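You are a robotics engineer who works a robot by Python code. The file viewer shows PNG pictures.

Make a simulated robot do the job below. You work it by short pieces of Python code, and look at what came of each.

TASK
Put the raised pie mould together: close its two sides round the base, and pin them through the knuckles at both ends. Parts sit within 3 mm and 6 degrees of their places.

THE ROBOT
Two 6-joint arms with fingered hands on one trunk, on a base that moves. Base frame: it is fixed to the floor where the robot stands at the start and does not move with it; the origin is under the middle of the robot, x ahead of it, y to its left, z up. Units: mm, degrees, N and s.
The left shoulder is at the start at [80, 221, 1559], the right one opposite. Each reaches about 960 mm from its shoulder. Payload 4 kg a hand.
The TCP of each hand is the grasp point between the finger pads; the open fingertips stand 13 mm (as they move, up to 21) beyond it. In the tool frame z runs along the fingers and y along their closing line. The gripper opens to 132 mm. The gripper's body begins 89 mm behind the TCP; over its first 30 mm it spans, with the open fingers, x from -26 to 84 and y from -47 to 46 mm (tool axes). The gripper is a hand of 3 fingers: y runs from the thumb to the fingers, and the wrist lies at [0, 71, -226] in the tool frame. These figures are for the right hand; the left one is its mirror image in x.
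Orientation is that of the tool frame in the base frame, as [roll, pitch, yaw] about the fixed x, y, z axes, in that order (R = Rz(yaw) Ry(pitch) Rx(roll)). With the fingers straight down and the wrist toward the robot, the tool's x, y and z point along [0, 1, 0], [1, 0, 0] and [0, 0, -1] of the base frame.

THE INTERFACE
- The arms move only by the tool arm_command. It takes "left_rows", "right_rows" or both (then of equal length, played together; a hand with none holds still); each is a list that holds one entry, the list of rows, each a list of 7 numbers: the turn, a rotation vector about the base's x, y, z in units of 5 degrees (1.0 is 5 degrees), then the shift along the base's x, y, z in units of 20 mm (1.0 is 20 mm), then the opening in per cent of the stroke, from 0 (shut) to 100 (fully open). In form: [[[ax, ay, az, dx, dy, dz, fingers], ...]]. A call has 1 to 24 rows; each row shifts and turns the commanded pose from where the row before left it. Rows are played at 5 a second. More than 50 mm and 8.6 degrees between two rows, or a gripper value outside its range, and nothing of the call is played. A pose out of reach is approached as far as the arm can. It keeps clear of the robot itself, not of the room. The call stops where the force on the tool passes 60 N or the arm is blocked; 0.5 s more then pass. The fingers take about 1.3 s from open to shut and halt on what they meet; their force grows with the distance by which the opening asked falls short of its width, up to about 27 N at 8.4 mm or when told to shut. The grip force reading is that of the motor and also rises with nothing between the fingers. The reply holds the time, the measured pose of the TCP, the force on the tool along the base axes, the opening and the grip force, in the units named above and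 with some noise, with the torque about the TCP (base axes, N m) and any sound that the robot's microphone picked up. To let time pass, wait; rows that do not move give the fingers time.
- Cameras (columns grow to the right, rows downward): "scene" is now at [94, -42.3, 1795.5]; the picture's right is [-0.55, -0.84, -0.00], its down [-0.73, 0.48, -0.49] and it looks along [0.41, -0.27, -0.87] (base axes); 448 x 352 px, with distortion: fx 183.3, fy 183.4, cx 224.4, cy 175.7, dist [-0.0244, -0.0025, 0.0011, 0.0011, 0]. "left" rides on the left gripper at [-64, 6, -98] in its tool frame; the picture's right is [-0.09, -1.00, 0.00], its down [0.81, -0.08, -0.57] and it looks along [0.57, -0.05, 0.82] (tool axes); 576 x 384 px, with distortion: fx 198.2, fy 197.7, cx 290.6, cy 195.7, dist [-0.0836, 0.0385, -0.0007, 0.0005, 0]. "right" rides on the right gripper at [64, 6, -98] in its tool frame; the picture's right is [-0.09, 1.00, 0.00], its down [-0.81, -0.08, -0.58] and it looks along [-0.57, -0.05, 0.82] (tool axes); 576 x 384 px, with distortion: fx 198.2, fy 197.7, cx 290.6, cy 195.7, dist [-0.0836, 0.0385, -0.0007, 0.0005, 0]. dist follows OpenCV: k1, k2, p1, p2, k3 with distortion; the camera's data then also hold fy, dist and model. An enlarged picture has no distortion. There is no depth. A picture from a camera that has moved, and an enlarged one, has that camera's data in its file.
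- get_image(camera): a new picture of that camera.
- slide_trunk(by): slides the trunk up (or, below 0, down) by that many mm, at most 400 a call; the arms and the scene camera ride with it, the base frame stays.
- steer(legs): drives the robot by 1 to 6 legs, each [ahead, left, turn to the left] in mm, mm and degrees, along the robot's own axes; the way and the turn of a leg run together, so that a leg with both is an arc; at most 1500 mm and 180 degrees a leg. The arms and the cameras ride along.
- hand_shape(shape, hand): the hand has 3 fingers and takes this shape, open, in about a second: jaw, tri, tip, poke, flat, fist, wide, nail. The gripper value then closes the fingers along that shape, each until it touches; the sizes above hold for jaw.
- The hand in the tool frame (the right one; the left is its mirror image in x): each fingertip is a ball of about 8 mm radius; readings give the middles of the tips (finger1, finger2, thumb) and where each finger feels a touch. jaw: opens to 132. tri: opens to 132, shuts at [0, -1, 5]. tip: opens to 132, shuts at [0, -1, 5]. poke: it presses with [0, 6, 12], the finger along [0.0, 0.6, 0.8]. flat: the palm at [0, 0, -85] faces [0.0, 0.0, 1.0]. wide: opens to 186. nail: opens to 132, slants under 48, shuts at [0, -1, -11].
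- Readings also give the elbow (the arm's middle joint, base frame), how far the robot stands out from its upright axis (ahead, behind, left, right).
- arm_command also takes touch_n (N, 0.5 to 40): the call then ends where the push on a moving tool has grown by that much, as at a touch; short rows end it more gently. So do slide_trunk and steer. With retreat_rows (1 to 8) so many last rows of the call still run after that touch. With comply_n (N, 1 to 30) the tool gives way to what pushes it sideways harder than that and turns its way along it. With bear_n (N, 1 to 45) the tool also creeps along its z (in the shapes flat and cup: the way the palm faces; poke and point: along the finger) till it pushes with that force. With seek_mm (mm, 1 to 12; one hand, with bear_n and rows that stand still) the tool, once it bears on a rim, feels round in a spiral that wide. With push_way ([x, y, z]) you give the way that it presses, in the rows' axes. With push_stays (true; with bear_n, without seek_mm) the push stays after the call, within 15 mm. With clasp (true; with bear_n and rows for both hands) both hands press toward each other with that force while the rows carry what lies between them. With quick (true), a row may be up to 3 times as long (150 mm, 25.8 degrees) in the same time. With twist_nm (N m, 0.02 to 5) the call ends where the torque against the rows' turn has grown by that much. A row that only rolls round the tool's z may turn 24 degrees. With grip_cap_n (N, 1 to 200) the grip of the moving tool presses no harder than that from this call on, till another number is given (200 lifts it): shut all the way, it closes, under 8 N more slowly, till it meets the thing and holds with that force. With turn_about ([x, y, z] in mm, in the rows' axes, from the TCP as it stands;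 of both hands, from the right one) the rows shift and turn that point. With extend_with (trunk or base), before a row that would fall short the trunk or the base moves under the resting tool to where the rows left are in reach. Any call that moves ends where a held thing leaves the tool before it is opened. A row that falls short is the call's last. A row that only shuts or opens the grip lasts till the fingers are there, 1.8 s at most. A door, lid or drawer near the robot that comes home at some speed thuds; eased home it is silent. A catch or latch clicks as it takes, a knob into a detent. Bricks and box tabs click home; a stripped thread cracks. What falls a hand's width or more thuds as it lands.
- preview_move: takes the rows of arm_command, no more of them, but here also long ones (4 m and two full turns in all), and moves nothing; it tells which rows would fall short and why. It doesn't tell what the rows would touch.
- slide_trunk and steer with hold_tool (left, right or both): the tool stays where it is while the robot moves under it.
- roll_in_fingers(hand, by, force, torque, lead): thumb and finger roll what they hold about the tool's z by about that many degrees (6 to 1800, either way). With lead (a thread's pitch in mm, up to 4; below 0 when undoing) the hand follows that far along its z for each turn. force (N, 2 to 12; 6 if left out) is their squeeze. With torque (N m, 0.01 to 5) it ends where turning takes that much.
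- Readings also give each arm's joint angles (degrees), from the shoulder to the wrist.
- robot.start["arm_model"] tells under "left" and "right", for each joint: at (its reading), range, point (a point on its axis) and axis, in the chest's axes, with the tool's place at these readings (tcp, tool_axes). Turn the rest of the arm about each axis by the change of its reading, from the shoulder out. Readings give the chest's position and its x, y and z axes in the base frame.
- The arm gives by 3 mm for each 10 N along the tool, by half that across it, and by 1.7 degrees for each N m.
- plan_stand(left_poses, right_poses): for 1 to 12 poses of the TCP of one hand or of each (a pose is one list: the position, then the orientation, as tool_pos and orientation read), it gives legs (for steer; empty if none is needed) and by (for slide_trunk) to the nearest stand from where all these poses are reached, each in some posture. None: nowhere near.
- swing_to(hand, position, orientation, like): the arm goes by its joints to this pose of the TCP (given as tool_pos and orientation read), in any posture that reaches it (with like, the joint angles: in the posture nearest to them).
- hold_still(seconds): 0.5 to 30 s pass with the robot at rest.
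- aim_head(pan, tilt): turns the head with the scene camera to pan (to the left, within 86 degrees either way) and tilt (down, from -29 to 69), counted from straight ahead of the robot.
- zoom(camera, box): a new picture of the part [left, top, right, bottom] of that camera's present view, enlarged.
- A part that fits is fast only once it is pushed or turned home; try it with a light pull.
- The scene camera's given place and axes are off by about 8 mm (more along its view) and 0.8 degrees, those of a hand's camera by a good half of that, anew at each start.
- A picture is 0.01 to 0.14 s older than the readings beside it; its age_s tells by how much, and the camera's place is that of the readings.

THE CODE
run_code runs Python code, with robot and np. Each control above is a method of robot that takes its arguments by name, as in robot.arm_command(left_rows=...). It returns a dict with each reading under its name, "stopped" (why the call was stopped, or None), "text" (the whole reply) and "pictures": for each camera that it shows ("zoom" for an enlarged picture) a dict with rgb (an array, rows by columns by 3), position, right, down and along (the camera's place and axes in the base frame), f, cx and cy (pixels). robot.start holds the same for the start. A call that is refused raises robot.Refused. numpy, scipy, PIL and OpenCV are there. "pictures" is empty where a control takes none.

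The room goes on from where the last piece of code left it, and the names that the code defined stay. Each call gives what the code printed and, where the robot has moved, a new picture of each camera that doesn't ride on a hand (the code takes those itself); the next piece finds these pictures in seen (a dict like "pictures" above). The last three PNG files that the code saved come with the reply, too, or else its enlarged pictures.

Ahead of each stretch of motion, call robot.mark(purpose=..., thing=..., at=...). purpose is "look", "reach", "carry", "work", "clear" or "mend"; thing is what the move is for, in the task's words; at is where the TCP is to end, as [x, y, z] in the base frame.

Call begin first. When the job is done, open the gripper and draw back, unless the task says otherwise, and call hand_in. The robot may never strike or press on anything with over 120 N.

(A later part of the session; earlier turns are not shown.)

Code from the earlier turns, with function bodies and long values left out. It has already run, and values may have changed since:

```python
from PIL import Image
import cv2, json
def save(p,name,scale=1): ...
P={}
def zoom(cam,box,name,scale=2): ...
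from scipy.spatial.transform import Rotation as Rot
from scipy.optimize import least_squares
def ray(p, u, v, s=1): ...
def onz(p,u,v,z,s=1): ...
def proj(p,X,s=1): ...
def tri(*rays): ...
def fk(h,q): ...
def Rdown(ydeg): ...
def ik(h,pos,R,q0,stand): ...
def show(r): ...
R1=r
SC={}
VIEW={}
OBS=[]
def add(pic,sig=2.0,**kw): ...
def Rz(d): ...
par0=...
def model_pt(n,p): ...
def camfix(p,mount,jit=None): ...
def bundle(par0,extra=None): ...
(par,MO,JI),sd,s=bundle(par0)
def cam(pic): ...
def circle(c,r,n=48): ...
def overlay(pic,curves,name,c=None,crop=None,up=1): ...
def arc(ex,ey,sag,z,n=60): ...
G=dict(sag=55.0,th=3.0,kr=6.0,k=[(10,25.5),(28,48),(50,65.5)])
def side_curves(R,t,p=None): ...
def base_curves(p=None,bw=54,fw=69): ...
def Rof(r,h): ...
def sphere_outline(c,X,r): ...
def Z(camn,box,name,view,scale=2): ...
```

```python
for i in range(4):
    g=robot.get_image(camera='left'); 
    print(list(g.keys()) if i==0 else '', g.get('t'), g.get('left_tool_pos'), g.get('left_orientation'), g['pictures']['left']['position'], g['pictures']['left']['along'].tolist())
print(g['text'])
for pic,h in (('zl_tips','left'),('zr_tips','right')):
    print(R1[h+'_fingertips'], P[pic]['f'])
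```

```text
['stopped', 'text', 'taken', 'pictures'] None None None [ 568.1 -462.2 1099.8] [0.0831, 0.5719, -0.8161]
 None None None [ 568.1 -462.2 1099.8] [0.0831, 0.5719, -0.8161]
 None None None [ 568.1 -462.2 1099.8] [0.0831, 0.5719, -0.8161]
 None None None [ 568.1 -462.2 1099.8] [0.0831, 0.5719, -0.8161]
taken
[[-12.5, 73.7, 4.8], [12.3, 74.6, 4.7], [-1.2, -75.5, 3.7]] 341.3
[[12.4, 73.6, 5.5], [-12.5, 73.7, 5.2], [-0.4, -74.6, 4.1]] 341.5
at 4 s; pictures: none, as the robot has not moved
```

```python
ST=dict(r=R1)
def pose(h,r=None):
    r=r or ST['r']; return np.array(r[h+'_tool_pos'],float),Rof(r,h)
def stand(r=None):
    r=r or ST['r']; a=r['robot x, y, heading']; return (a[0]+2,a[1]-2,a[2],r['chest position'][2])
def fkw(h,q,st):
    p,R,_=fk(h,q); Rc=Rz(st[2]); return Rc@p+[st[0],st[1],st[3]],Rc@R
def rows_from(p0,R0,poses,grips):
    rows=[]
    if np.isscalar(grips): grips=[grips]*len(poses)
    for (p,R),g in zip(poses,grips):
        w=np.degrees(Rot.from_matrix(R@R0.T).as_rotvec())
        rows.append([float(x) for x in np.r_[w/5,(p-p0)/20,g]]); p0,R0=p,R
    return rows
def ease(n,k=0.25):
    t=(np.arange(n)+0.5)/n; v=np.minimum(1,np.minimum(t,1-t)/k+0.12); return np.cumsum(v)/v.sum()
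def lin(p0,R0,p1,R1_,n,k=0.25):
    w=Rot.from_matrix(R1_@R0.T).as_rotvec()
    return [(p0+(p1-p0)*s,Rot.from_rotvec(w*s).as_matrix()@R0) for s in ease(n,k)]
def jpath(h,p1,R1_,n,qg=None,bump=0,k=0.2):
    st=stand(); q0=np.array(ST['r'][h+'_joint angles']); q1,e,_=ik(h,p1,R1_,q0 if qg is None else qg,st)
    print(h,'goal q',q1.round(0),e)
    p0,R0=pose(h); a,b=fkw(h,q0,st); dp=p0-a; dw=Rot.from_matrix(R0@b.T).as_rotvec(); out=[]
    for s in ease(n,k):
        a,b=fkw(h,q0+(q1-q0)*s,st)
        out.append((a+dp*(1-s)+[0,0,bump*np.sin(np.pi*s)],Rot.from_rotvec(dw*(1-s)).as_matrix()@b))
    return out
def stats(rows):
    a=np.array(rows); return 'max turn %.1f max shift %.1f'%(np.linalg.norm(a[:,:3],axis=1).max()*5,np.linalg.norm(a[:,3:6],axis=1).max()*20)
def qcheck(h,poses,every=2):
    q=ST['r'][h+'_joint angles']
    for i,(p,R) in enumerate(poses):
        q,e,el=ik(h,p,R,q,stand())
        if i%every==0 or i==len(poses)-1: print(i,p.round(0),'tilt %.0f'%np.degrees(np.arccos(np.clip(-R[2,2],-1,1))),'yd %.0f'%np.degrees(np.arctan2(R[1,1],R[0,1])),q.round(0),round(e,1))
def apex(x,y,a): return np.array([x,y,0])+Rz(a)@[0,-56.5,0]
pL=apex(par['Lx'],par['Ly'],par['La'])+[0,0,915]; pR=apex(par['Rx'],par['Ry'],par['Ra'])+[0,0,915]
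print(pL,pR)
n=20
PL=jpath('left',pL,Rdown(par['La']-90),n,qg=[-7,21,0,51,-37,-89,-63]); PR=jpath('right',pR,Rdown(par['Ra']-90),n,qg=[9,27,0,42,40,-81,67])
qcheck('left',PL);qcheck('right',PR)
gr=np.linspace(100,32,n)
rl=rows_from(*pose('left'),PL,gr); rr=rows_from(*pose('right'),PR,gr); print(stats(rl),stats(rr))
print(robot.preview_move(left_rows=[rl],right_rows=[rr])['text'])
```

```text
[ 621.42 -100.35  915.  ] [ 522.07 -547.37  915.  ]
left goal q [ -8.  15.   0.  70. -38. -99. -71.] 1.7560433324184331e-09
right goal q [ 11.  15.   0.  70.  39. -93.  79.] 4.585496437437578e-13
0 [ 581. -394. 1000.] tilt 1 yd -15 [ -28.   46.    0.   34.   19. -115.   30.] 0.0
2 [ 596. -380.  988.] tilt 4 yd -20 [ -27.   43.    0.   37.   15. -114.   22.] 0.0
4 [ 617. -355.  971.] tilt 9 yd -28 [ -24.   40.    0.   41.    8. -112.   10.] 0.0
6 [ 632. -327.  956.] tilt 12 yd -37 [ -22.   36.    0.   46.    1. -110.   -2.] 0.0
8 [ 643. -295.  943.] tilt 14 yd -47 [ -20.   32.    0.   50.   -6. -108.  -14.] 0.0
10 [ 647. -260.  933.] tilt 14 yd -57 [ -17.   29.    0.   54.  -12. -106.  -26.] 0.0
12 [ 647. -222.  924.] tilt 12 yd -67 [ -15.   25.    0.   59.  -19. -104.  -38.] 0.0
14 [ 641. -180.  918.] tilt 9 yd -76 [ -13.   21.    0.   63.  -26. -103.  -50.] 0.0
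16 [ 631. -135.  915.] tilt 4 yd -86 [ -10.   18.    0.   67.  -33. -101.  -62.] 0.0
18 [ 623. -106.  915.] tilt 1 yd -91 [ -9.  15.   0.  70. -37. -99. -70.] 0.0
19 [ 621. -100.  915.] tilt 0 yd -92 [ -8.  15.   0.  70. -38. -99. -71.] 0.0
0 [ 119. -848.  939.] tilt 1 yd -15 [  62.   11.    0.   79.  -36. -107.  -67.] 0.0
2 [ 165. -858.  932.] tilt 8 yd -19 [  59.   12.    0.   78.  -30. -106.  -57.] 0.0
4 [ 238. -863.  927.] tilt 17 yd -26 [  52.   12.    0.   77.  -21. -105.  -39.] 0.0
6 [ 306. -853.  924.] tilt 23 yd -36 [  46.   13.    0.   76.  -12. -103.  -22.] 0.0
8 [ 366. -830.  922.] tilt 27 yd -48 [  40.   13.    0.   75.   -3. -101.   -4.] 0.0
10 [ 418. -794.  919.] tilt 27 yd -62 [  34.   13.    0.   74.    6. -100.   13.] 0.0
12 [ 460. -744.  915.] tilt 24 yd -76 [ 28.  14.   0.  73.  15. -98.  30.] 0.0
14 [ 492. -682.  912.] tilt 18 yd -87 [ 21.  14.   0.  72.  24. -96.  48.] 0.0
16 [ 513. -608.  911.] tilt 9 yd -97 [ 15.  15.   0.  71.  33. -95.  66.] 0.0
18 [ 521. -558.  914.] tilt 1 yd -103 [ 11.  15.   0.  70.  38. -93.  76.] 0.0
19 [ 522. -547.  915.] tilt 0 yd -104 [ 11.  15.   0.  70.  39. -93.  79.] 0.0
max turn 5.2 max shift 23.4 max turn 7.2 max shift 39.1
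every row is in reach
left fingertips at the last pose, as now bent (base frame): [[606.0, -173.0, 911.0], [630.0, -174.0, 911.0], [623.0, -25.0, 912.0]]
right fingertips at the last pose, as now bent (base frame): [[515.0, -621.0, 912.0], [492.0, -615.0, 912.0], [539.0, -473.0, 913.0]]
at 4 s; pictures: scene
```

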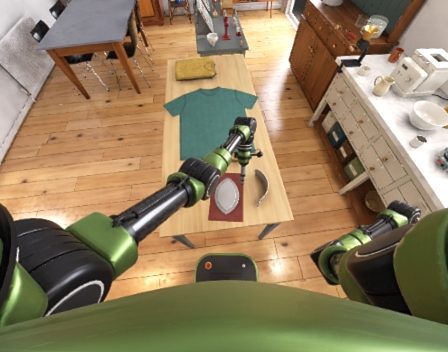

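```python
CMD={}
def go(**kw):
    r=robot.arm_command(**kw); ST['r']=r; show(r); 
    if r.get('sound'): print('sound',r['sound'])
    return r
robot.mark(purpose='reach',thing='the two sides of the pie mould',at=[float(x) for x in pL])
r=go(left_rows=[rl],right_rows=[rr]); R2=r
print(r['left_fingertips'],r['right_fingertips'], list(r['pictures']))
for h,nm in (('left','l2'),('right','r2')):
    P[nm]=robot.get_image(camera=h)['pictures'][h]; SC[nm]=2; VIEW[nm]=(h,nm)
overlay('l2',side_curves(Rz(par['La']),[par['Lx'],par['Ly'],par['zt']])+base_curves(),'o1.png')
overlay('r2',side_curves(Rz(par['Ra']),[par['Rx'],par['Ry'],par['zt']])+base_curves(),'o2.png')
```

```text
t 9.4 stopped None
left [ 619.6 -100.1  915.7] [180.   -0.2  -2.1] F [ 0.7 -0.2  0.3] M [0.03 0.01 0.03] gap 41.3 gf 0.0 q [-8.4, 14.3, 0.0, 71.7, -37.8, -99.4, -71.5]
right [ 519.7 -546.7  916.3] [-180.    -0.1  -13.8] F [ 0.1  0.1 -0.1] M [-0.02  0.03 -0.01] gap 41.3 gf 0.2 q [10.6, 14.2, 0.0, 72.0, 39.4, -93.8, 79.3]
[53.1, -187.2, -14.0] [54.2, -190.1, 1559.0]
[[-11.9, 28.1, 5.0], [12.0, 29.1, 4.8], [-0.1, -30.0, 4.0]] [[12.1, 29.4, 5.1], [-11.5, 28.1, 4.4], [0.0, -29.8, 4.3]] []
at 9 s; pictures: scene, o1.png, o2.png
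```

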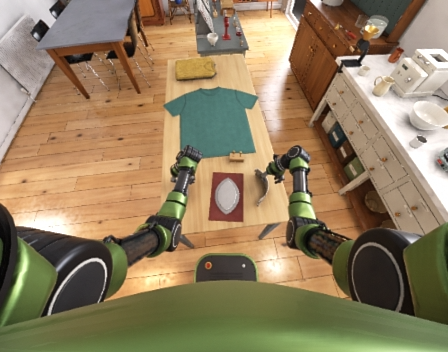

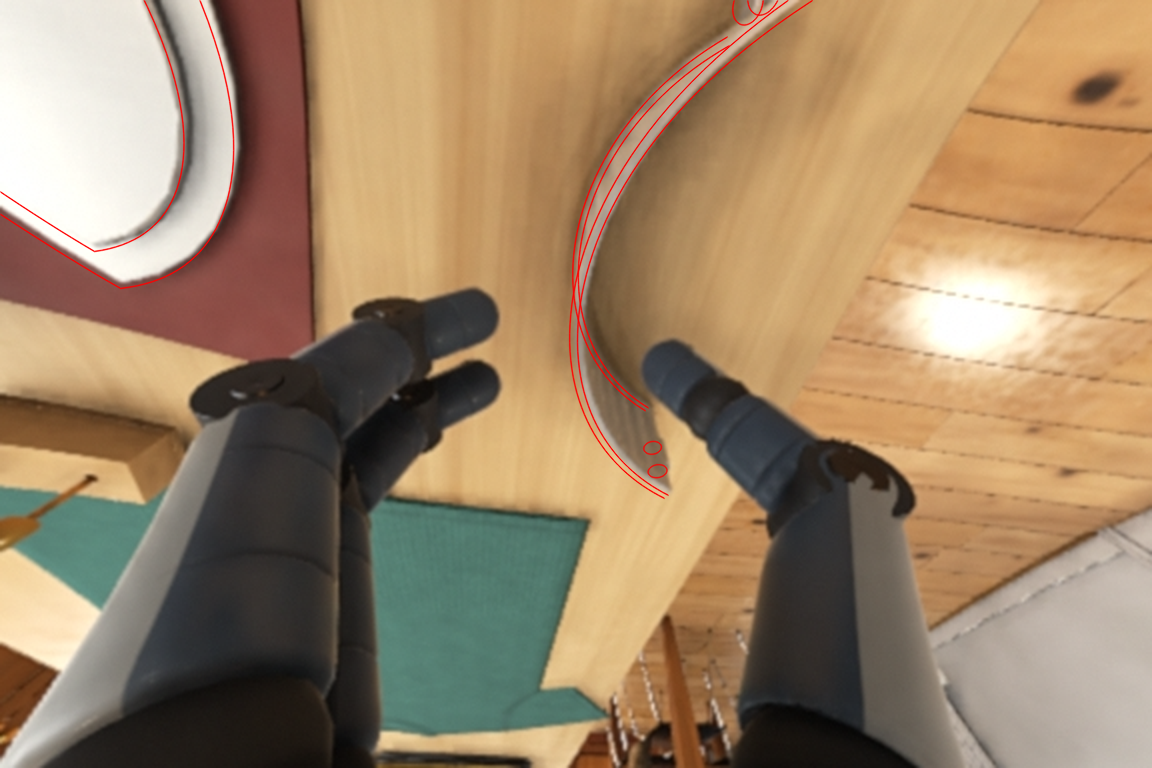

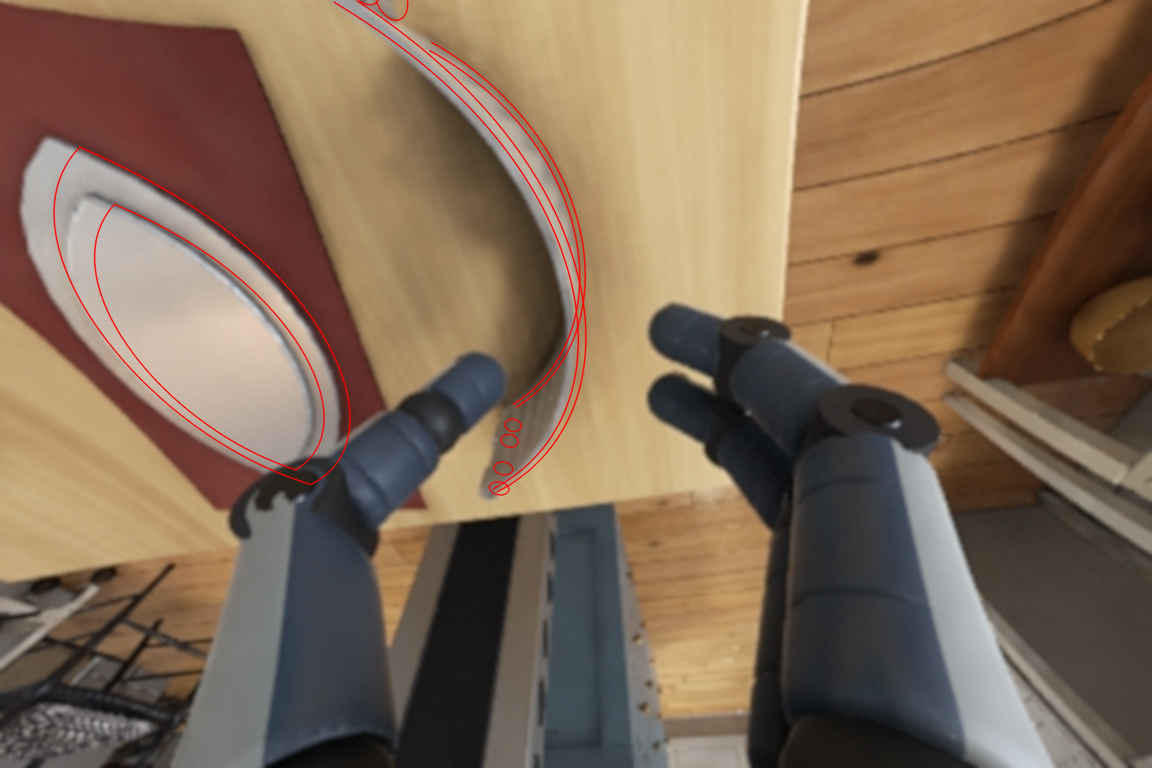

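```python
Z('left',[0,95,180,215],'l2a','l2'); Z('left',[270,180,390,260],'l2b','l2'); Z('left',[310,0,430,80],'l2c','l2')
```

```text
at 9 s; pictures: l2a.png, l2b.png, l2c.png
```

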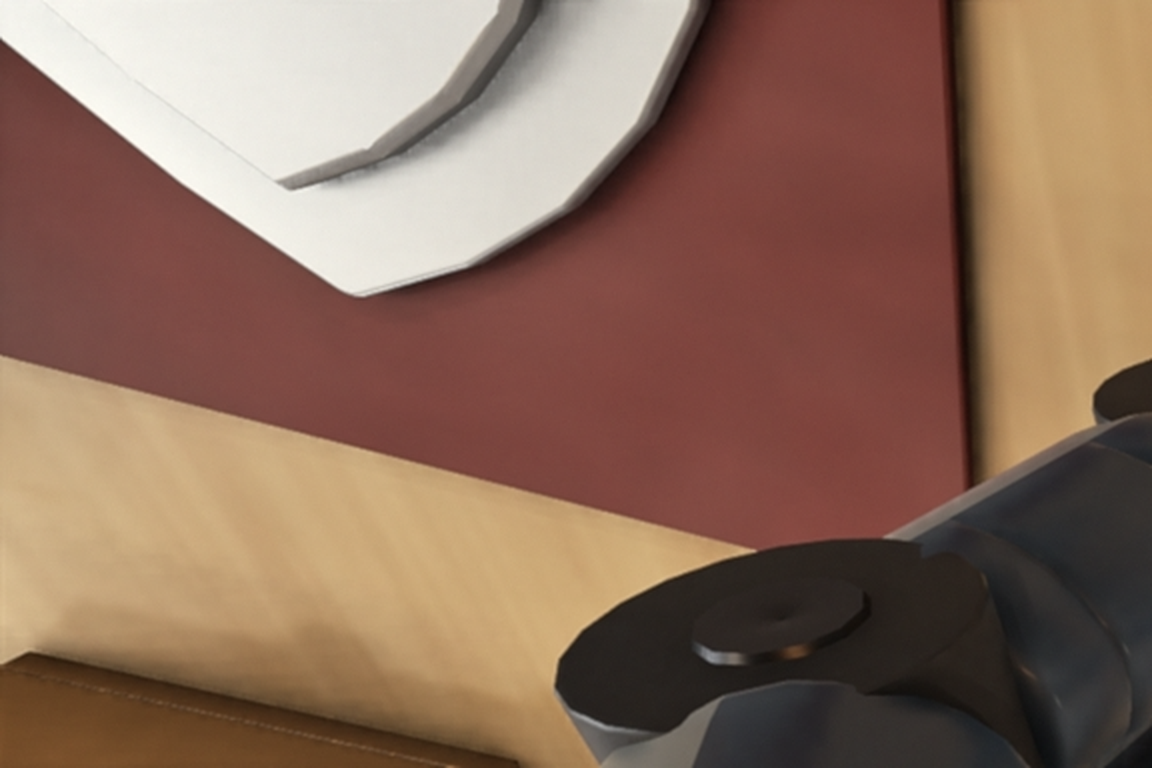

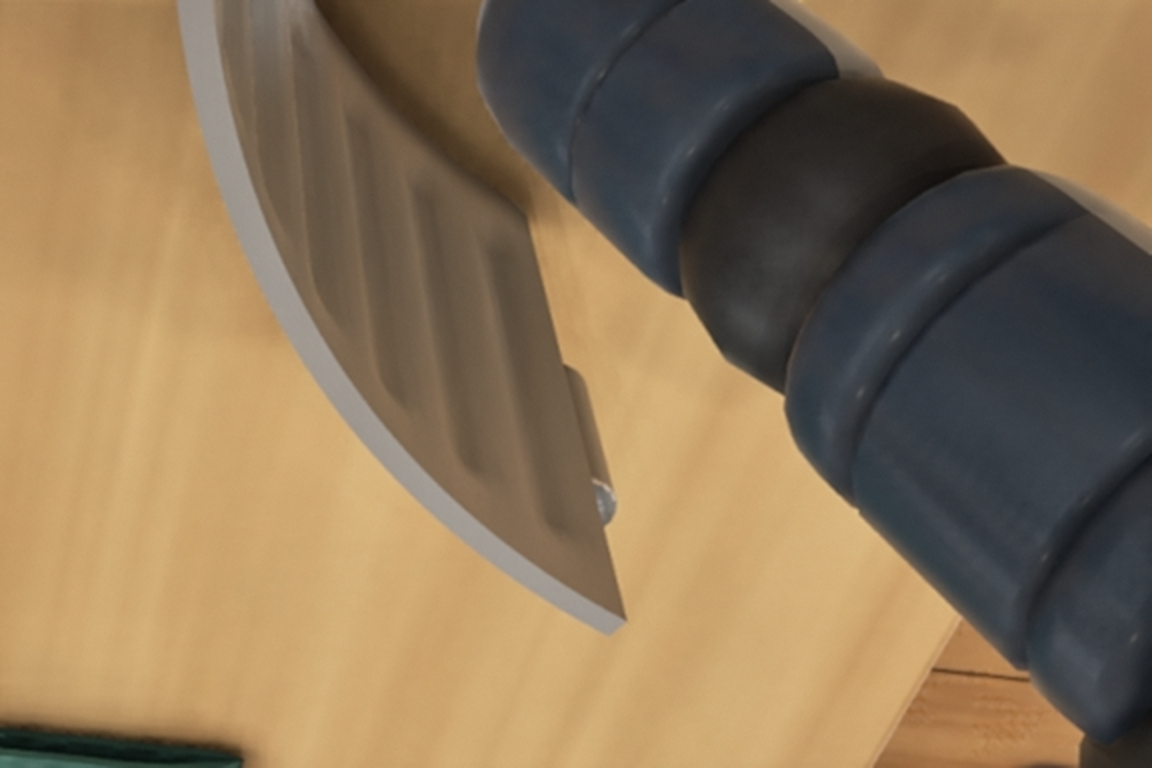

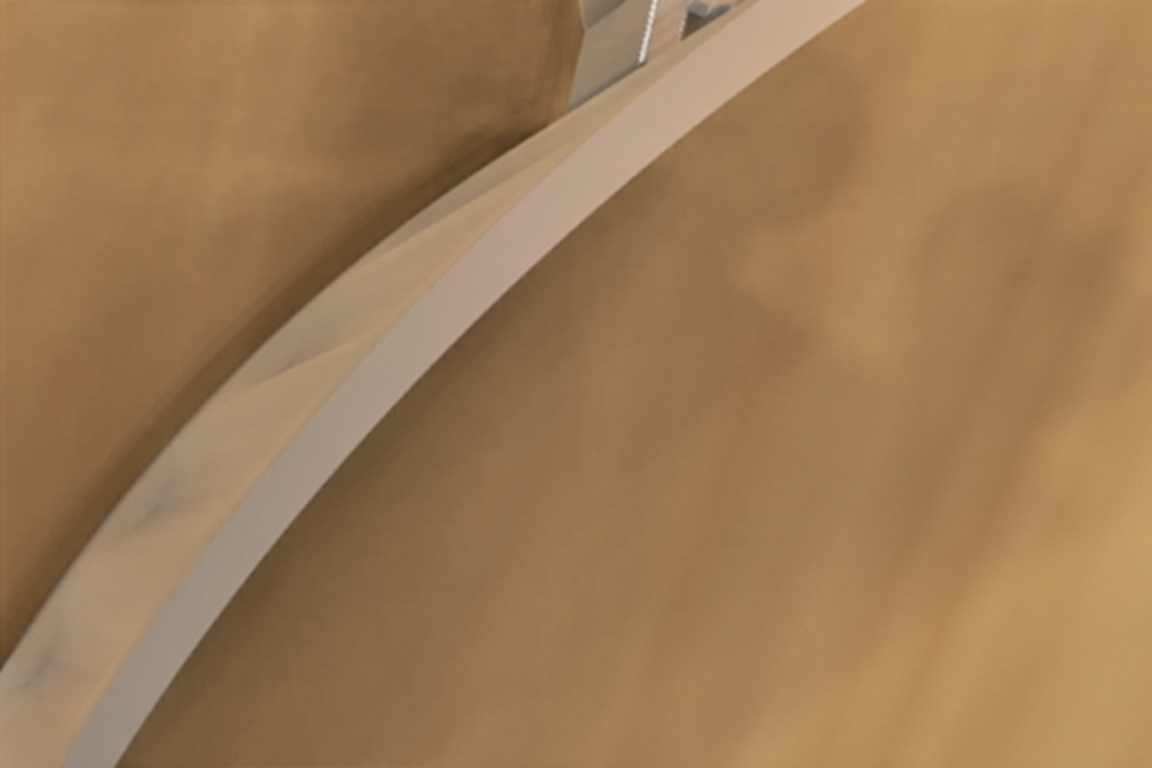

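```python
Z('right',[0,0,180,120],'r2a','r2'); Z('right',[135,170,285,270],'r2b','r2'); Z('right',[140,0,260,80],'r2c','r2')
```

```text
at 9 s; pictures: r2a.png, r2b.png, r2c.png
```

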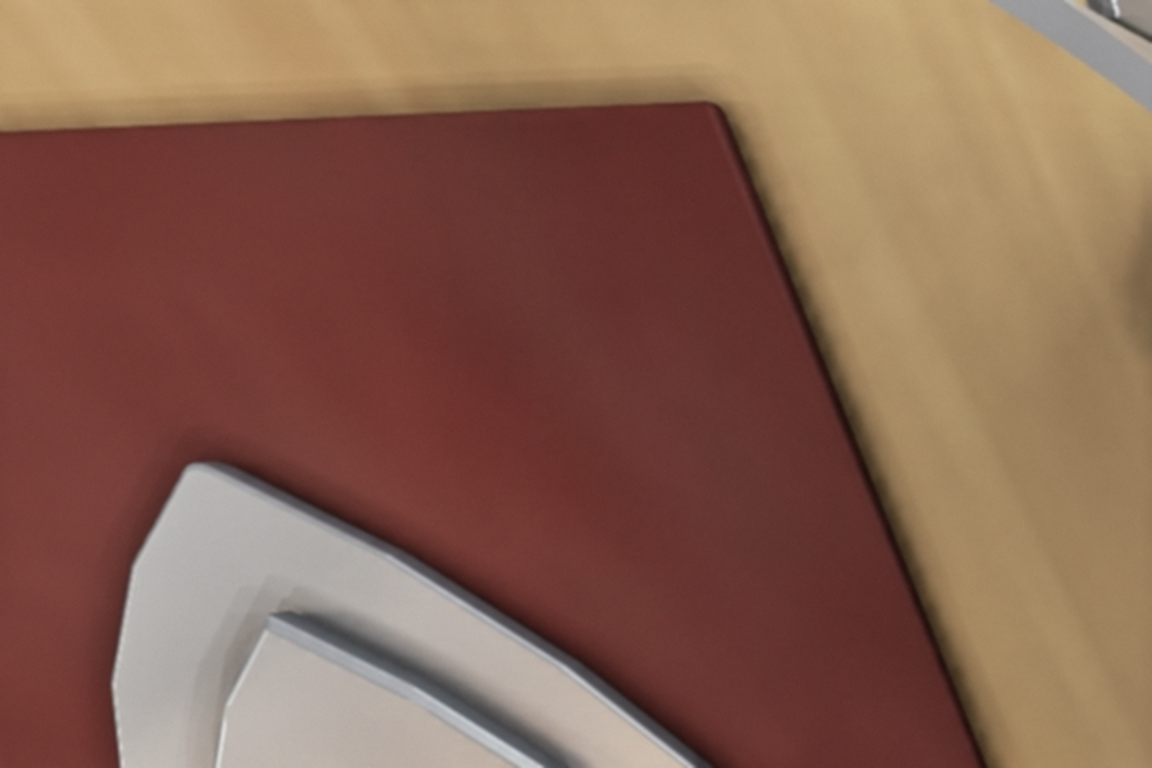

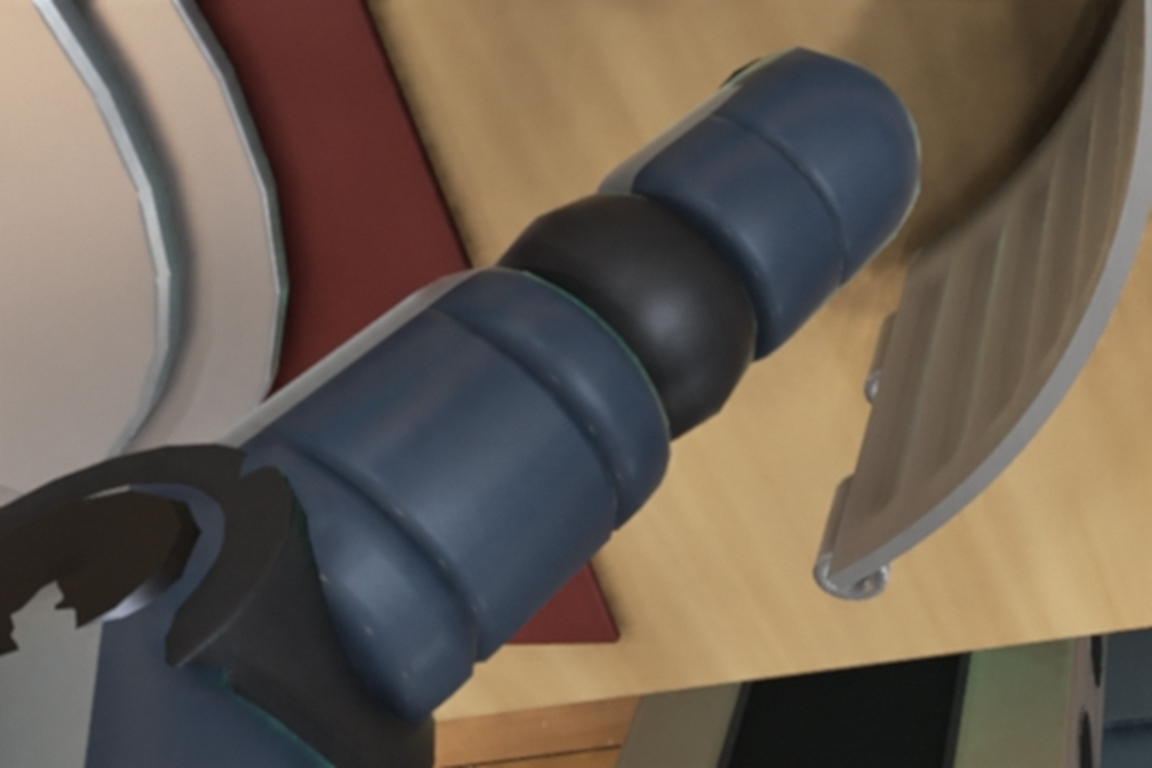

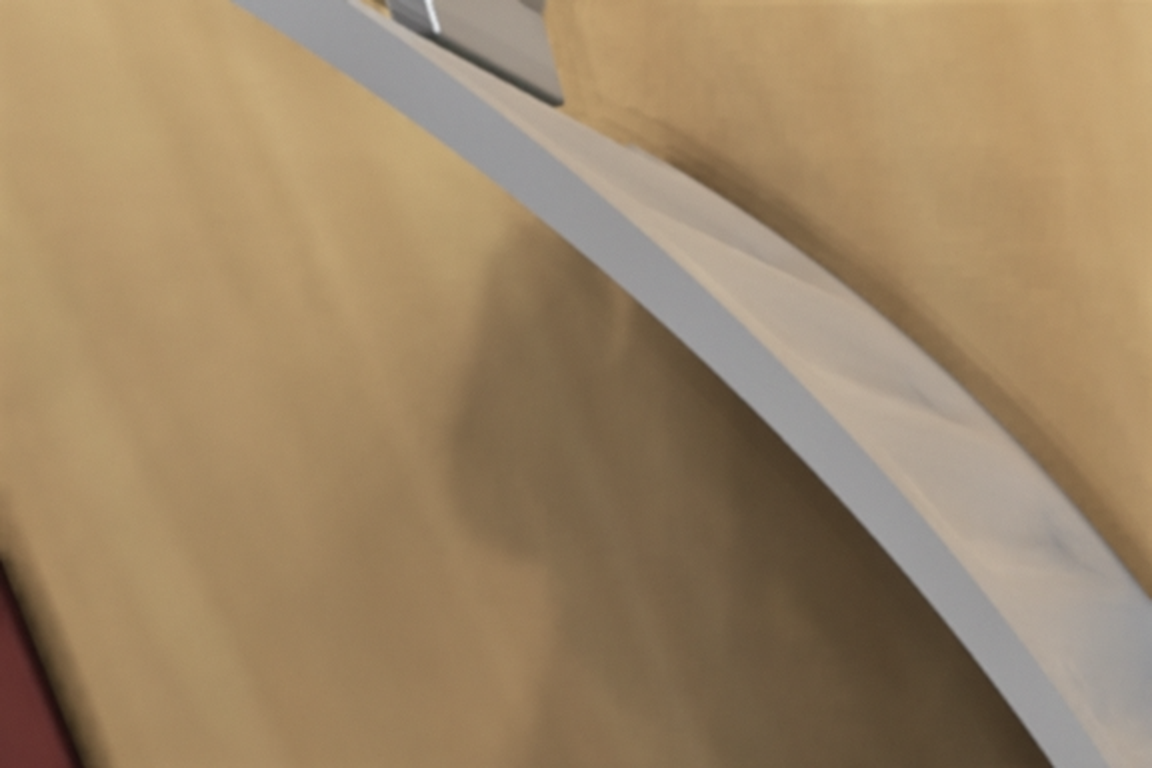

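```python
Z('scene',[200,147,290,225],'s2a','s2',2.5); Z('scene',[240,155,300,210],'s2b','s2',2.5); Z('scene',[155,145,215,200],'s2c','s2',2.5)
```

```text
at 9 s; pictures: s2a.png, s2b.png, s2c.png
```

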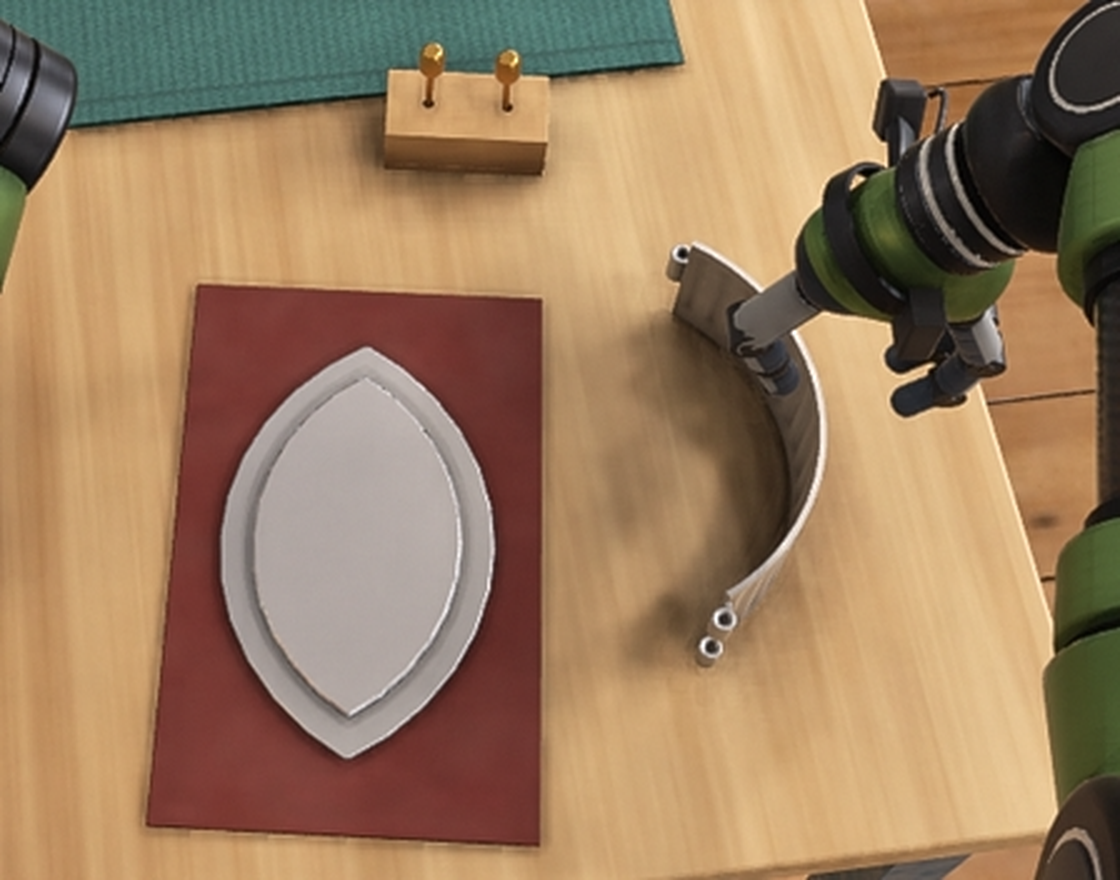

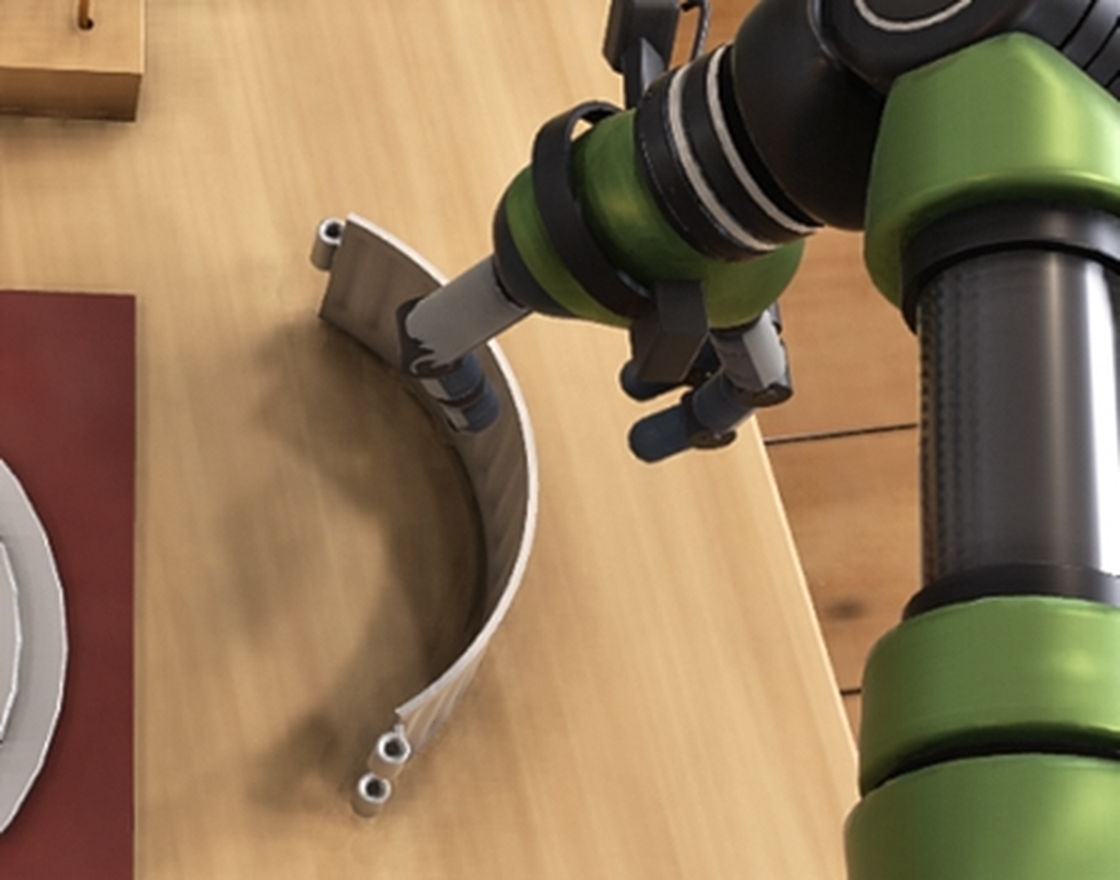

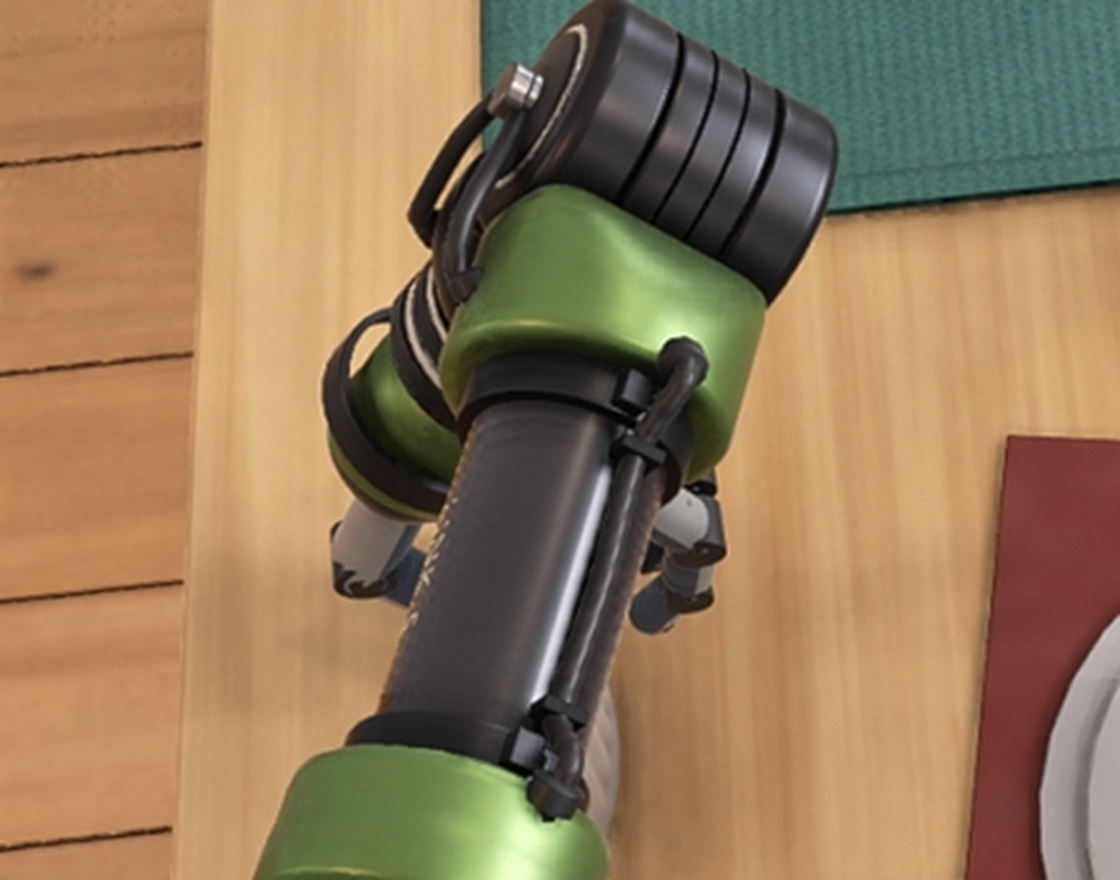

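```python
FIX={}
_mp=model_pt
def model_pt(n,p):
    if n in FIX: return FIX[n]
    return _mp(n,p)
def addtips(tag,r):
    for h in('left','right'):
        p,R=pose(h,r)
        for nm,t in zip('abt',r[h+'_fingertips']): FIX[tag+h[0]+nm]=p+R@np.array(t)
addtips('F2',R2)
add('l2',3,F2la=(472,313),F2lb=(474,384),F2lt=(668,366))
add('r2',3,F2ra=(676,329),F2rb=(673,397),F2rt=(479,378))
add('s2b',3,F2ra=(641,378),F2rb=(650,440),F2rt=(478,410)); add('s2c',3,F2la=(652,612))
add('l2a',5,b_f=(278,183),f_f=(355,294),kb_nl=(30,652)); add('l2b',4,L_ft=(618,627),L_fb=(526,214))
add('r2a',5,m_fr=(716,106),b_f=(268,627),f_f=(193,467)); add('r2b',4,m_nr=(616,641),R_nt=(838,584),R_nb=(912,254),R_u=(851,576))
add('r2',2.5,m_nl=(218,508))
add('s2a',m_fl=(197,284),m_fr=(542,299),m_nr=(540,845),m_nl=(146,825),b_f=(365,378),b_n=(350,713),f_f=(367,347),f_n=(347,758),p_l=(432,50),p_r=(509,58),h_l=(429,103),h_r=(508,107),k_nl=(385,135),k_nr=(547,141))
add('s2b',R_s=(331,230),R_ft=(351,217),R_fb=(318,315),R_nt=(398,711),R_u=(393,747),R_l=(373,788))
(par,MO,JI),sd,s=bundle(par)
def report():
    print({k:(round(float(v),1),round(float(sd[0][k]),1)) for k,v in par.items()})
    print(MO,sd[1]);print(JI)
    for i,o in enumerate(OBS):
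        e=s.fun[2*i:2*i+2]*o[3]
        if np.linalg.norm(e)>1.7*o[3]: print(o[:2],e)
    print(np.sqrt(np.mean(s.fun**2)))
report()
for h,pic in(('left','l2'),('right','r2')): print(h,Rof(R2,h).T@(P[pic]['position']-np.array(R2[h+'_tool_pos'])))
def tipcurves(pic,tag,h): return [(sphere_outline(cam(pic),FIX[tag+h+k],8),(0,255,0)) for k in 'abt']
overlay('l2',side_curves(Rz(par['La']),[par['Lx'],par['Ly'],par['zt']])+base_curves()+tipcurves('l2','F2','l'),'o1.png')
overlay('r2',side_curves(Rz(par['Ra']),[par['Rx'],par['Ry'],par['zt']])+base_curves()+tipcurves('r2','F2','r'),'o2.png')
```

```text
{'zt': (802.0, 1.1), 'mt': (0.8, 0.7), 'ft': (4.1, 0.7), 'bt': (4.8, 0.6), 'bx': (535.4, 0.5), 'by': (-312.7, 0.4), 'ba': (-16.7, 0.1), 'bl': (92.6, 0.3), 'fl': (113.2, 0.3), 'a': (104.7, 0.2), 'ex': (95.7, 0.2), 'ey': (1.4, 0.2), 'ix': (94.4, 0.4), 'iy': (0.6, 0.3), 'H': (74.1, 0.7), 'h1': (24.7, 0.8), 'h2': (47.2, 0.8), 'h3': (64.9, 0.7), 'Rx': (535.0, 0.5), 'Ry': (-489.8, 0.4), 'Ra': (-13.6, 0.1), 'Lx': (622.4, 0.7), 'Ly': (-40.6, 0.6), 'La': (-2.0, 0.2), 'kh': (34.9, 0.7), 'ph': (82.3, 1.2), 'm_flX': (706.0, 0.8), 'm_flY': (-264.5, 0.7), 'm_frX': (651.3, 0.6), 'm_frY': (-446.3, 0.5), 'm_nrX': (365.0, 0.6), 'm_nrY': (-359.8, 0.6), 'm_nlX': (419.5, 0.7), 'm_nlY': (-178.5, 0.7), 'k_nlX': (754.2, 0.8), 'k_nlY': (-384.2, 0.6), 'k_nrX': (728.3, 0.8), 'k_nrY': (-468.8, 0.5), 'k_frX': (769.7, 1.0), 'k_frY': (-482.0, 0.6), 'h_lX': (768.9, 0.9), 'h_lY': (-411.8, 0.6), 'h_rX': (756.0, 0.9), 'h_rY': (-453.9, 0.6), 'p_lX': (771.1, 1.1), 'p_lY': (-413.0, 0.6), 'p_rX': (756.5, 1.1), 'p_rY': (-451.6, 0.6), 't_lX': (395.3, 1.4), 't_lY': (87.7, 1.5), 't_rX': (309.7, 0.9), 't_rY': (-630.3, 0.9)}
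{'scene': array([-6.34,  0.02, -2.9 ,  0.11, -0.26, -0.03]), 'left': array([3.19, 3.29, 4.12, 0.13, 0.04, 0.39]), 'right': array([ 0.67, -0.57,  3.69, -0.09,  0.5 , -0.35])} {'scene': array([2.83, 2.02, 1.59, 0.12, 0.15, 0.09]), 'left': array([0.71, 0.71, 0.85, 0.09, 0.11, 0.11]), 'right': array([0.97, 0.92, 1.18, 0.21, 0.2 , 0.16])}
{'l0': array([-0.33,  0.57,  0.25,  0.04,  0.04, -0.01]), 'l1': array([ 0.15,  0.08, -0.13, -0.02, -0.  , -0.05]), 'l2': array([-0.49, -0.01, -0.12, -0.01,  0.03,  0.04]), 'r0': array([ 0.09,  0.24, -0.03,  0.01, -0.  ,  0.01]), 'r2': array([-0.25,  0.12, -0.07,  0.  ,  0.02,  0.02]), 's0': array([ 0.11,  0.08,  0.16,  0.02, -0.01,  0.  ]), 's1': array([ 0.01, -0.01, -0.03, -0.01, -0.01,  0.01]), 's2': array([-0.07,  0.05, -0.1 , -0.01,  0.01, -0.01])}
('zB', 'b_f') [-3.78  0.56]
('s2b', 'F2rt') [-5.57 -0.08]
('l2a', 'kb_nl') [476.09 105.3 ]
5.60338029392957
left [-62.39   5.8  -97.62]
right [ 65.32   6.14 -98.69]
at 9 s; pictures: o1.png, o2.png
```

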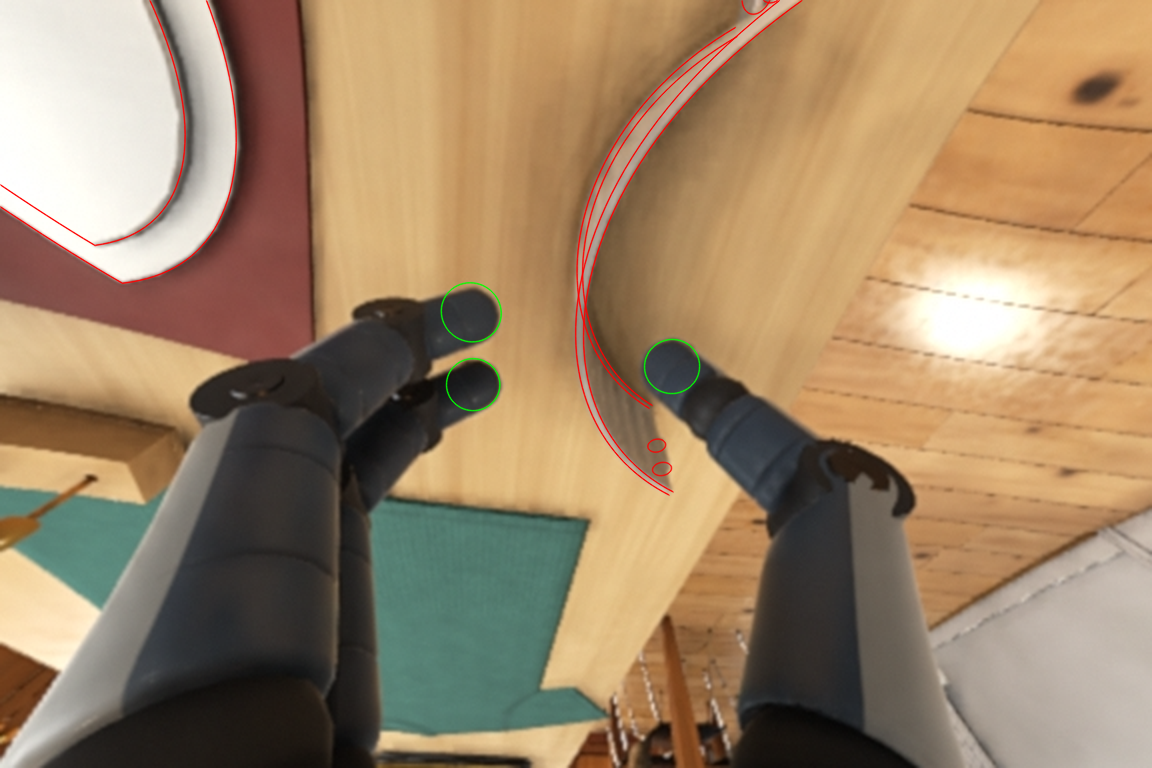

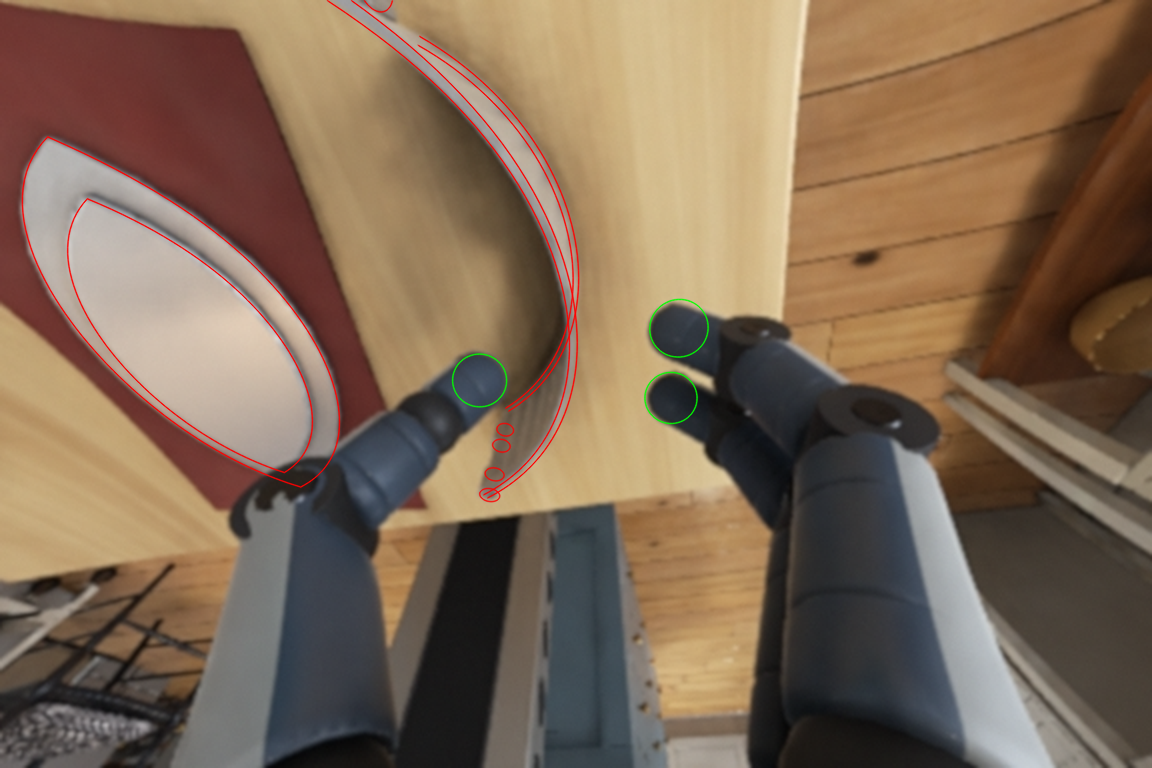

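```python
def orth(M):
    U,_,Vt=np.linalg.svd(M); return U@Vt
CM={'left':(np.array([-64,6,-98.]),orth(np.array([[-0.0932,-0.9956,-0.0005],[0.814,-0.0754,-0.576],[0.5733,-0.0547,0.8175]]).T)),
    'right':(np.array([64,6,-98.]),orth(np.array([[-0.0932,0.9956,0.0005],[-0.814,-0.0754,-0.576],[-0.5733,-0.0547,0.8175]]).T))}
def toolpose(p,h):
    M=orth(np.array([p['right'],p['down'],p['along']]).T); R=M@CM[h][1].T
    return np.array(p['position'])-R@CM[h][0],R
def settled(h): return toolpose(robot.get_image(camera=h)['pictures'][h],h)
for h,pic in(('left','l2'),('right','r2')):
    p,R=toolpose(P[pic],h); print(h,p,Rot.from_matrix(R).as_euler('xyz',degrees=True))
    sg=-1 if h=='left' else 1
    for nm,t in zip('abt',[(12*sg,28.7,4.8),(-12*sg,28.7,4.8),(0,-29.8,4.1)]): FIX['F2'+h[0]+nm]=p+R@np.array(t)
OBS[:]=[(o[0],'kb_nr',o[2],o[3]) if o[:2]==('l2a','kb_nl') else o for o in OBS]
(par,MO,JI),sd,s=bundle(par); report()
```

```text
left [ 621.14 -100.08  915.27] [179.94  -0.16  -2.12]
right [ 520.96 -546.84  917.04] [-179.85   -0.07  -13.83]
{'zt': (802.1, 1.0), 'mt': (1.3, 0.6), 'ft': (4.4, 0.6), 'bt': (4.8, 0.6), 'bx': (536.2, 0.5), 'by': (-312.8, 0.4), 'ba': (-16.8, 0.1), 'bl': (92.5, 0.3), 'fl': (113.1, 0.3), 'a': (104.7, 0.2), 'ex': (95.7, 0.2), 'ey': (1.4, 0.2), 'ix': (94.8, 0.4), 'iy': (0.7, 0.3), 'H': (74.7, 0.6), 'h1': (25.3, 0.7), 'h2': (47.8, 0.7), 'h3': (65.5, 0.6), 'Rx': (535.8, 0.5), 'Ry': (-489.8, 0.4), 'Ra': (-13.7, 0.1), 'Lx': (623.3, 0.7), 'Ly': (-40.7, 0.6), 'La': (-2.0, 0.2), 'kh': (34.9, 0.7), 'ph': (82.8, 1.2), 'm_flX': (707.0, 0.8), 'm_flY': (-264.5, 0.7), 'm_frX': (652.2, 0.6), 'm_frY': (-446.3, 0.5), 'm_nrX': (365.9, 0.6), 'm_nrY': (-359.8, 0.6), 'm_nlX': (420.4, 0.7), 'm_nlY': (-178.5, 0.6), 'k_nlX': (755.9, 0.8), 'k_nlY': (-383.9, 0.6), 'k_nrX':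 (729.5, 0.7), 'k_nrY': (-468.9, 0.5), 'k_frX': (771.1, 0.9), 'k_frY': (-482.2, 0.6), 'h_lX': (770.3, 0.9), 'h_lY': (-411.8, 0.6), 'h_rX': (757.3, 0.9), 'h_rY': (-454.0, 0.6), 'p_lX': (772.1, 1.1), 'p_lY': (-413.0, 0.6), 'p_rX': (757.5, 1.1), 'p_rY': (-451.6, 0.6), 't_lX': (396.3, 1.4), 't_lY': (87.9, 1.5), 't_rX': (310.7, 0.9), 't_rY': (-630.2, 0.9)}
{'scene': array([-5.38, -0.76, -2.91,  0.12, -0.33, -0.02]), 'left': array([ 2.77,  3.93,  3.65,  0.15, -0.02,  0.42]), 'right': array([ 0.39, -0.77,  2.56, -0.11,  0.56, -0.36])} {'scene': array([2.74, 2.02, 1.55, 0.12, 0.15, 0.09]), 'left': array([0.69, 0.7 , 0.84, 0.09, 0.1 , 0.1 ]), 'right': array([0.97, 0.91, 1.16, 0.21, 0.2 , 0.16])}
{'l0': array([-0.14,  0.33,  0.16,  0.03,  0.02, -0.01]), 'l1': array([ 0.31, -0.03, -0.13, -0.02, -0.01, -0.01]), 'l2': array([-0.17,  0.33, -0.01,  0.  ,  0.02,  0.01]), 'r0': array([ 0.23,  0.13,  0.05,  0.01, -0.01,  0.01]), 'r2': array([-0.09,  0.24, -0.14,  0.01,  0.01,  0.02]), 's0': array([ 0.11,  0.09,  0.17,  0.03, -0.01,  0.01]), 's1': array([ 0.02, -0.02, -0.05, -0.01, -0.01, -0.  ]), 's2': array([-0.06,  0.03, -0.09, -0.02,  0.  , -0.01])}
('s2b', 'F2rt') [-5.5  -1.71]
0.4285698744287128
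at 9 s; pictures: none, as the robot has not moved
```

```python
gL=apex(par['Lx'],par['Ly'],par['La'])+[0,0,857]; gR=apex(par['Rx'],par['Ry'],par['Ra'])+[0,0,857]
print(gL,gR)
n=7; gr=list(np.linspace(30,18,n))
pl,Rl=settled('left'); pr,Rr=settled('right')
rl=rows_from(pl,Rl,lin(pl,Rl,gL,Rdown(par['La']-90),n),gr); rr=rows_from(pr,Rr,lin(pr,Rr,gR,Rdown(par['Ra']-90),n),gr)
robot.mark(purpose='reach',thing='the two sides of the pie mould',at=[float(x) for x in gL])
r=go(left_rows=[rl],right_rows=[rr])
print(settled('left')[0],settled('right')[0])
for h,nm in (('left','l3'),('right','r3')):
    P[nm]=robot.get_image(camera=h)['pictures'][h]; SC[nm]=2; VIEW[nm]=(h,nm)
overlay('l3',side_curves(Rz(par['La']),[par['Lx'],par['Ly'],par['zt']])+base_curves(),'o1.png')
overlay('r3',side_curves(Rz(par['Ra']),[par['Rx'],par['Ry'],par['zt']])+base_curves(),'o2.png')
```

```text
[621.27 -97.2  857.  ] [ 522.45 -544.67  857.  ]
t 11.5 stopped None
left [618.3 -95.7 857.5] [-179.9    0.1   -2. ] F [-0.3  0.   0.3] M [ 0.03 -0.02 -0.01] gap 24.7 gf 0.1 q [-8.0, 17.3, 0.0, 57.3, -37.3, -90.3, -65.1]
right [ 522.2 -543.7  857.5] [-180.    -0.1  -13.8] F [ 0.2  0.9 -0.5] M [0.03 0.01 0.01] gap 22.7 gf 0.0 q [10.1, 17.4, 0.0, 57.1, 39.6, -84.4, 72.2]
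[53.1, -187.2, -14.0] [54.3, -190.1, 1559.0]
[617.69 -97.11 857.02] [ 522.3  -542.94  856.86]
at 11 s; pictures: scene, o1.png, o2.png
```

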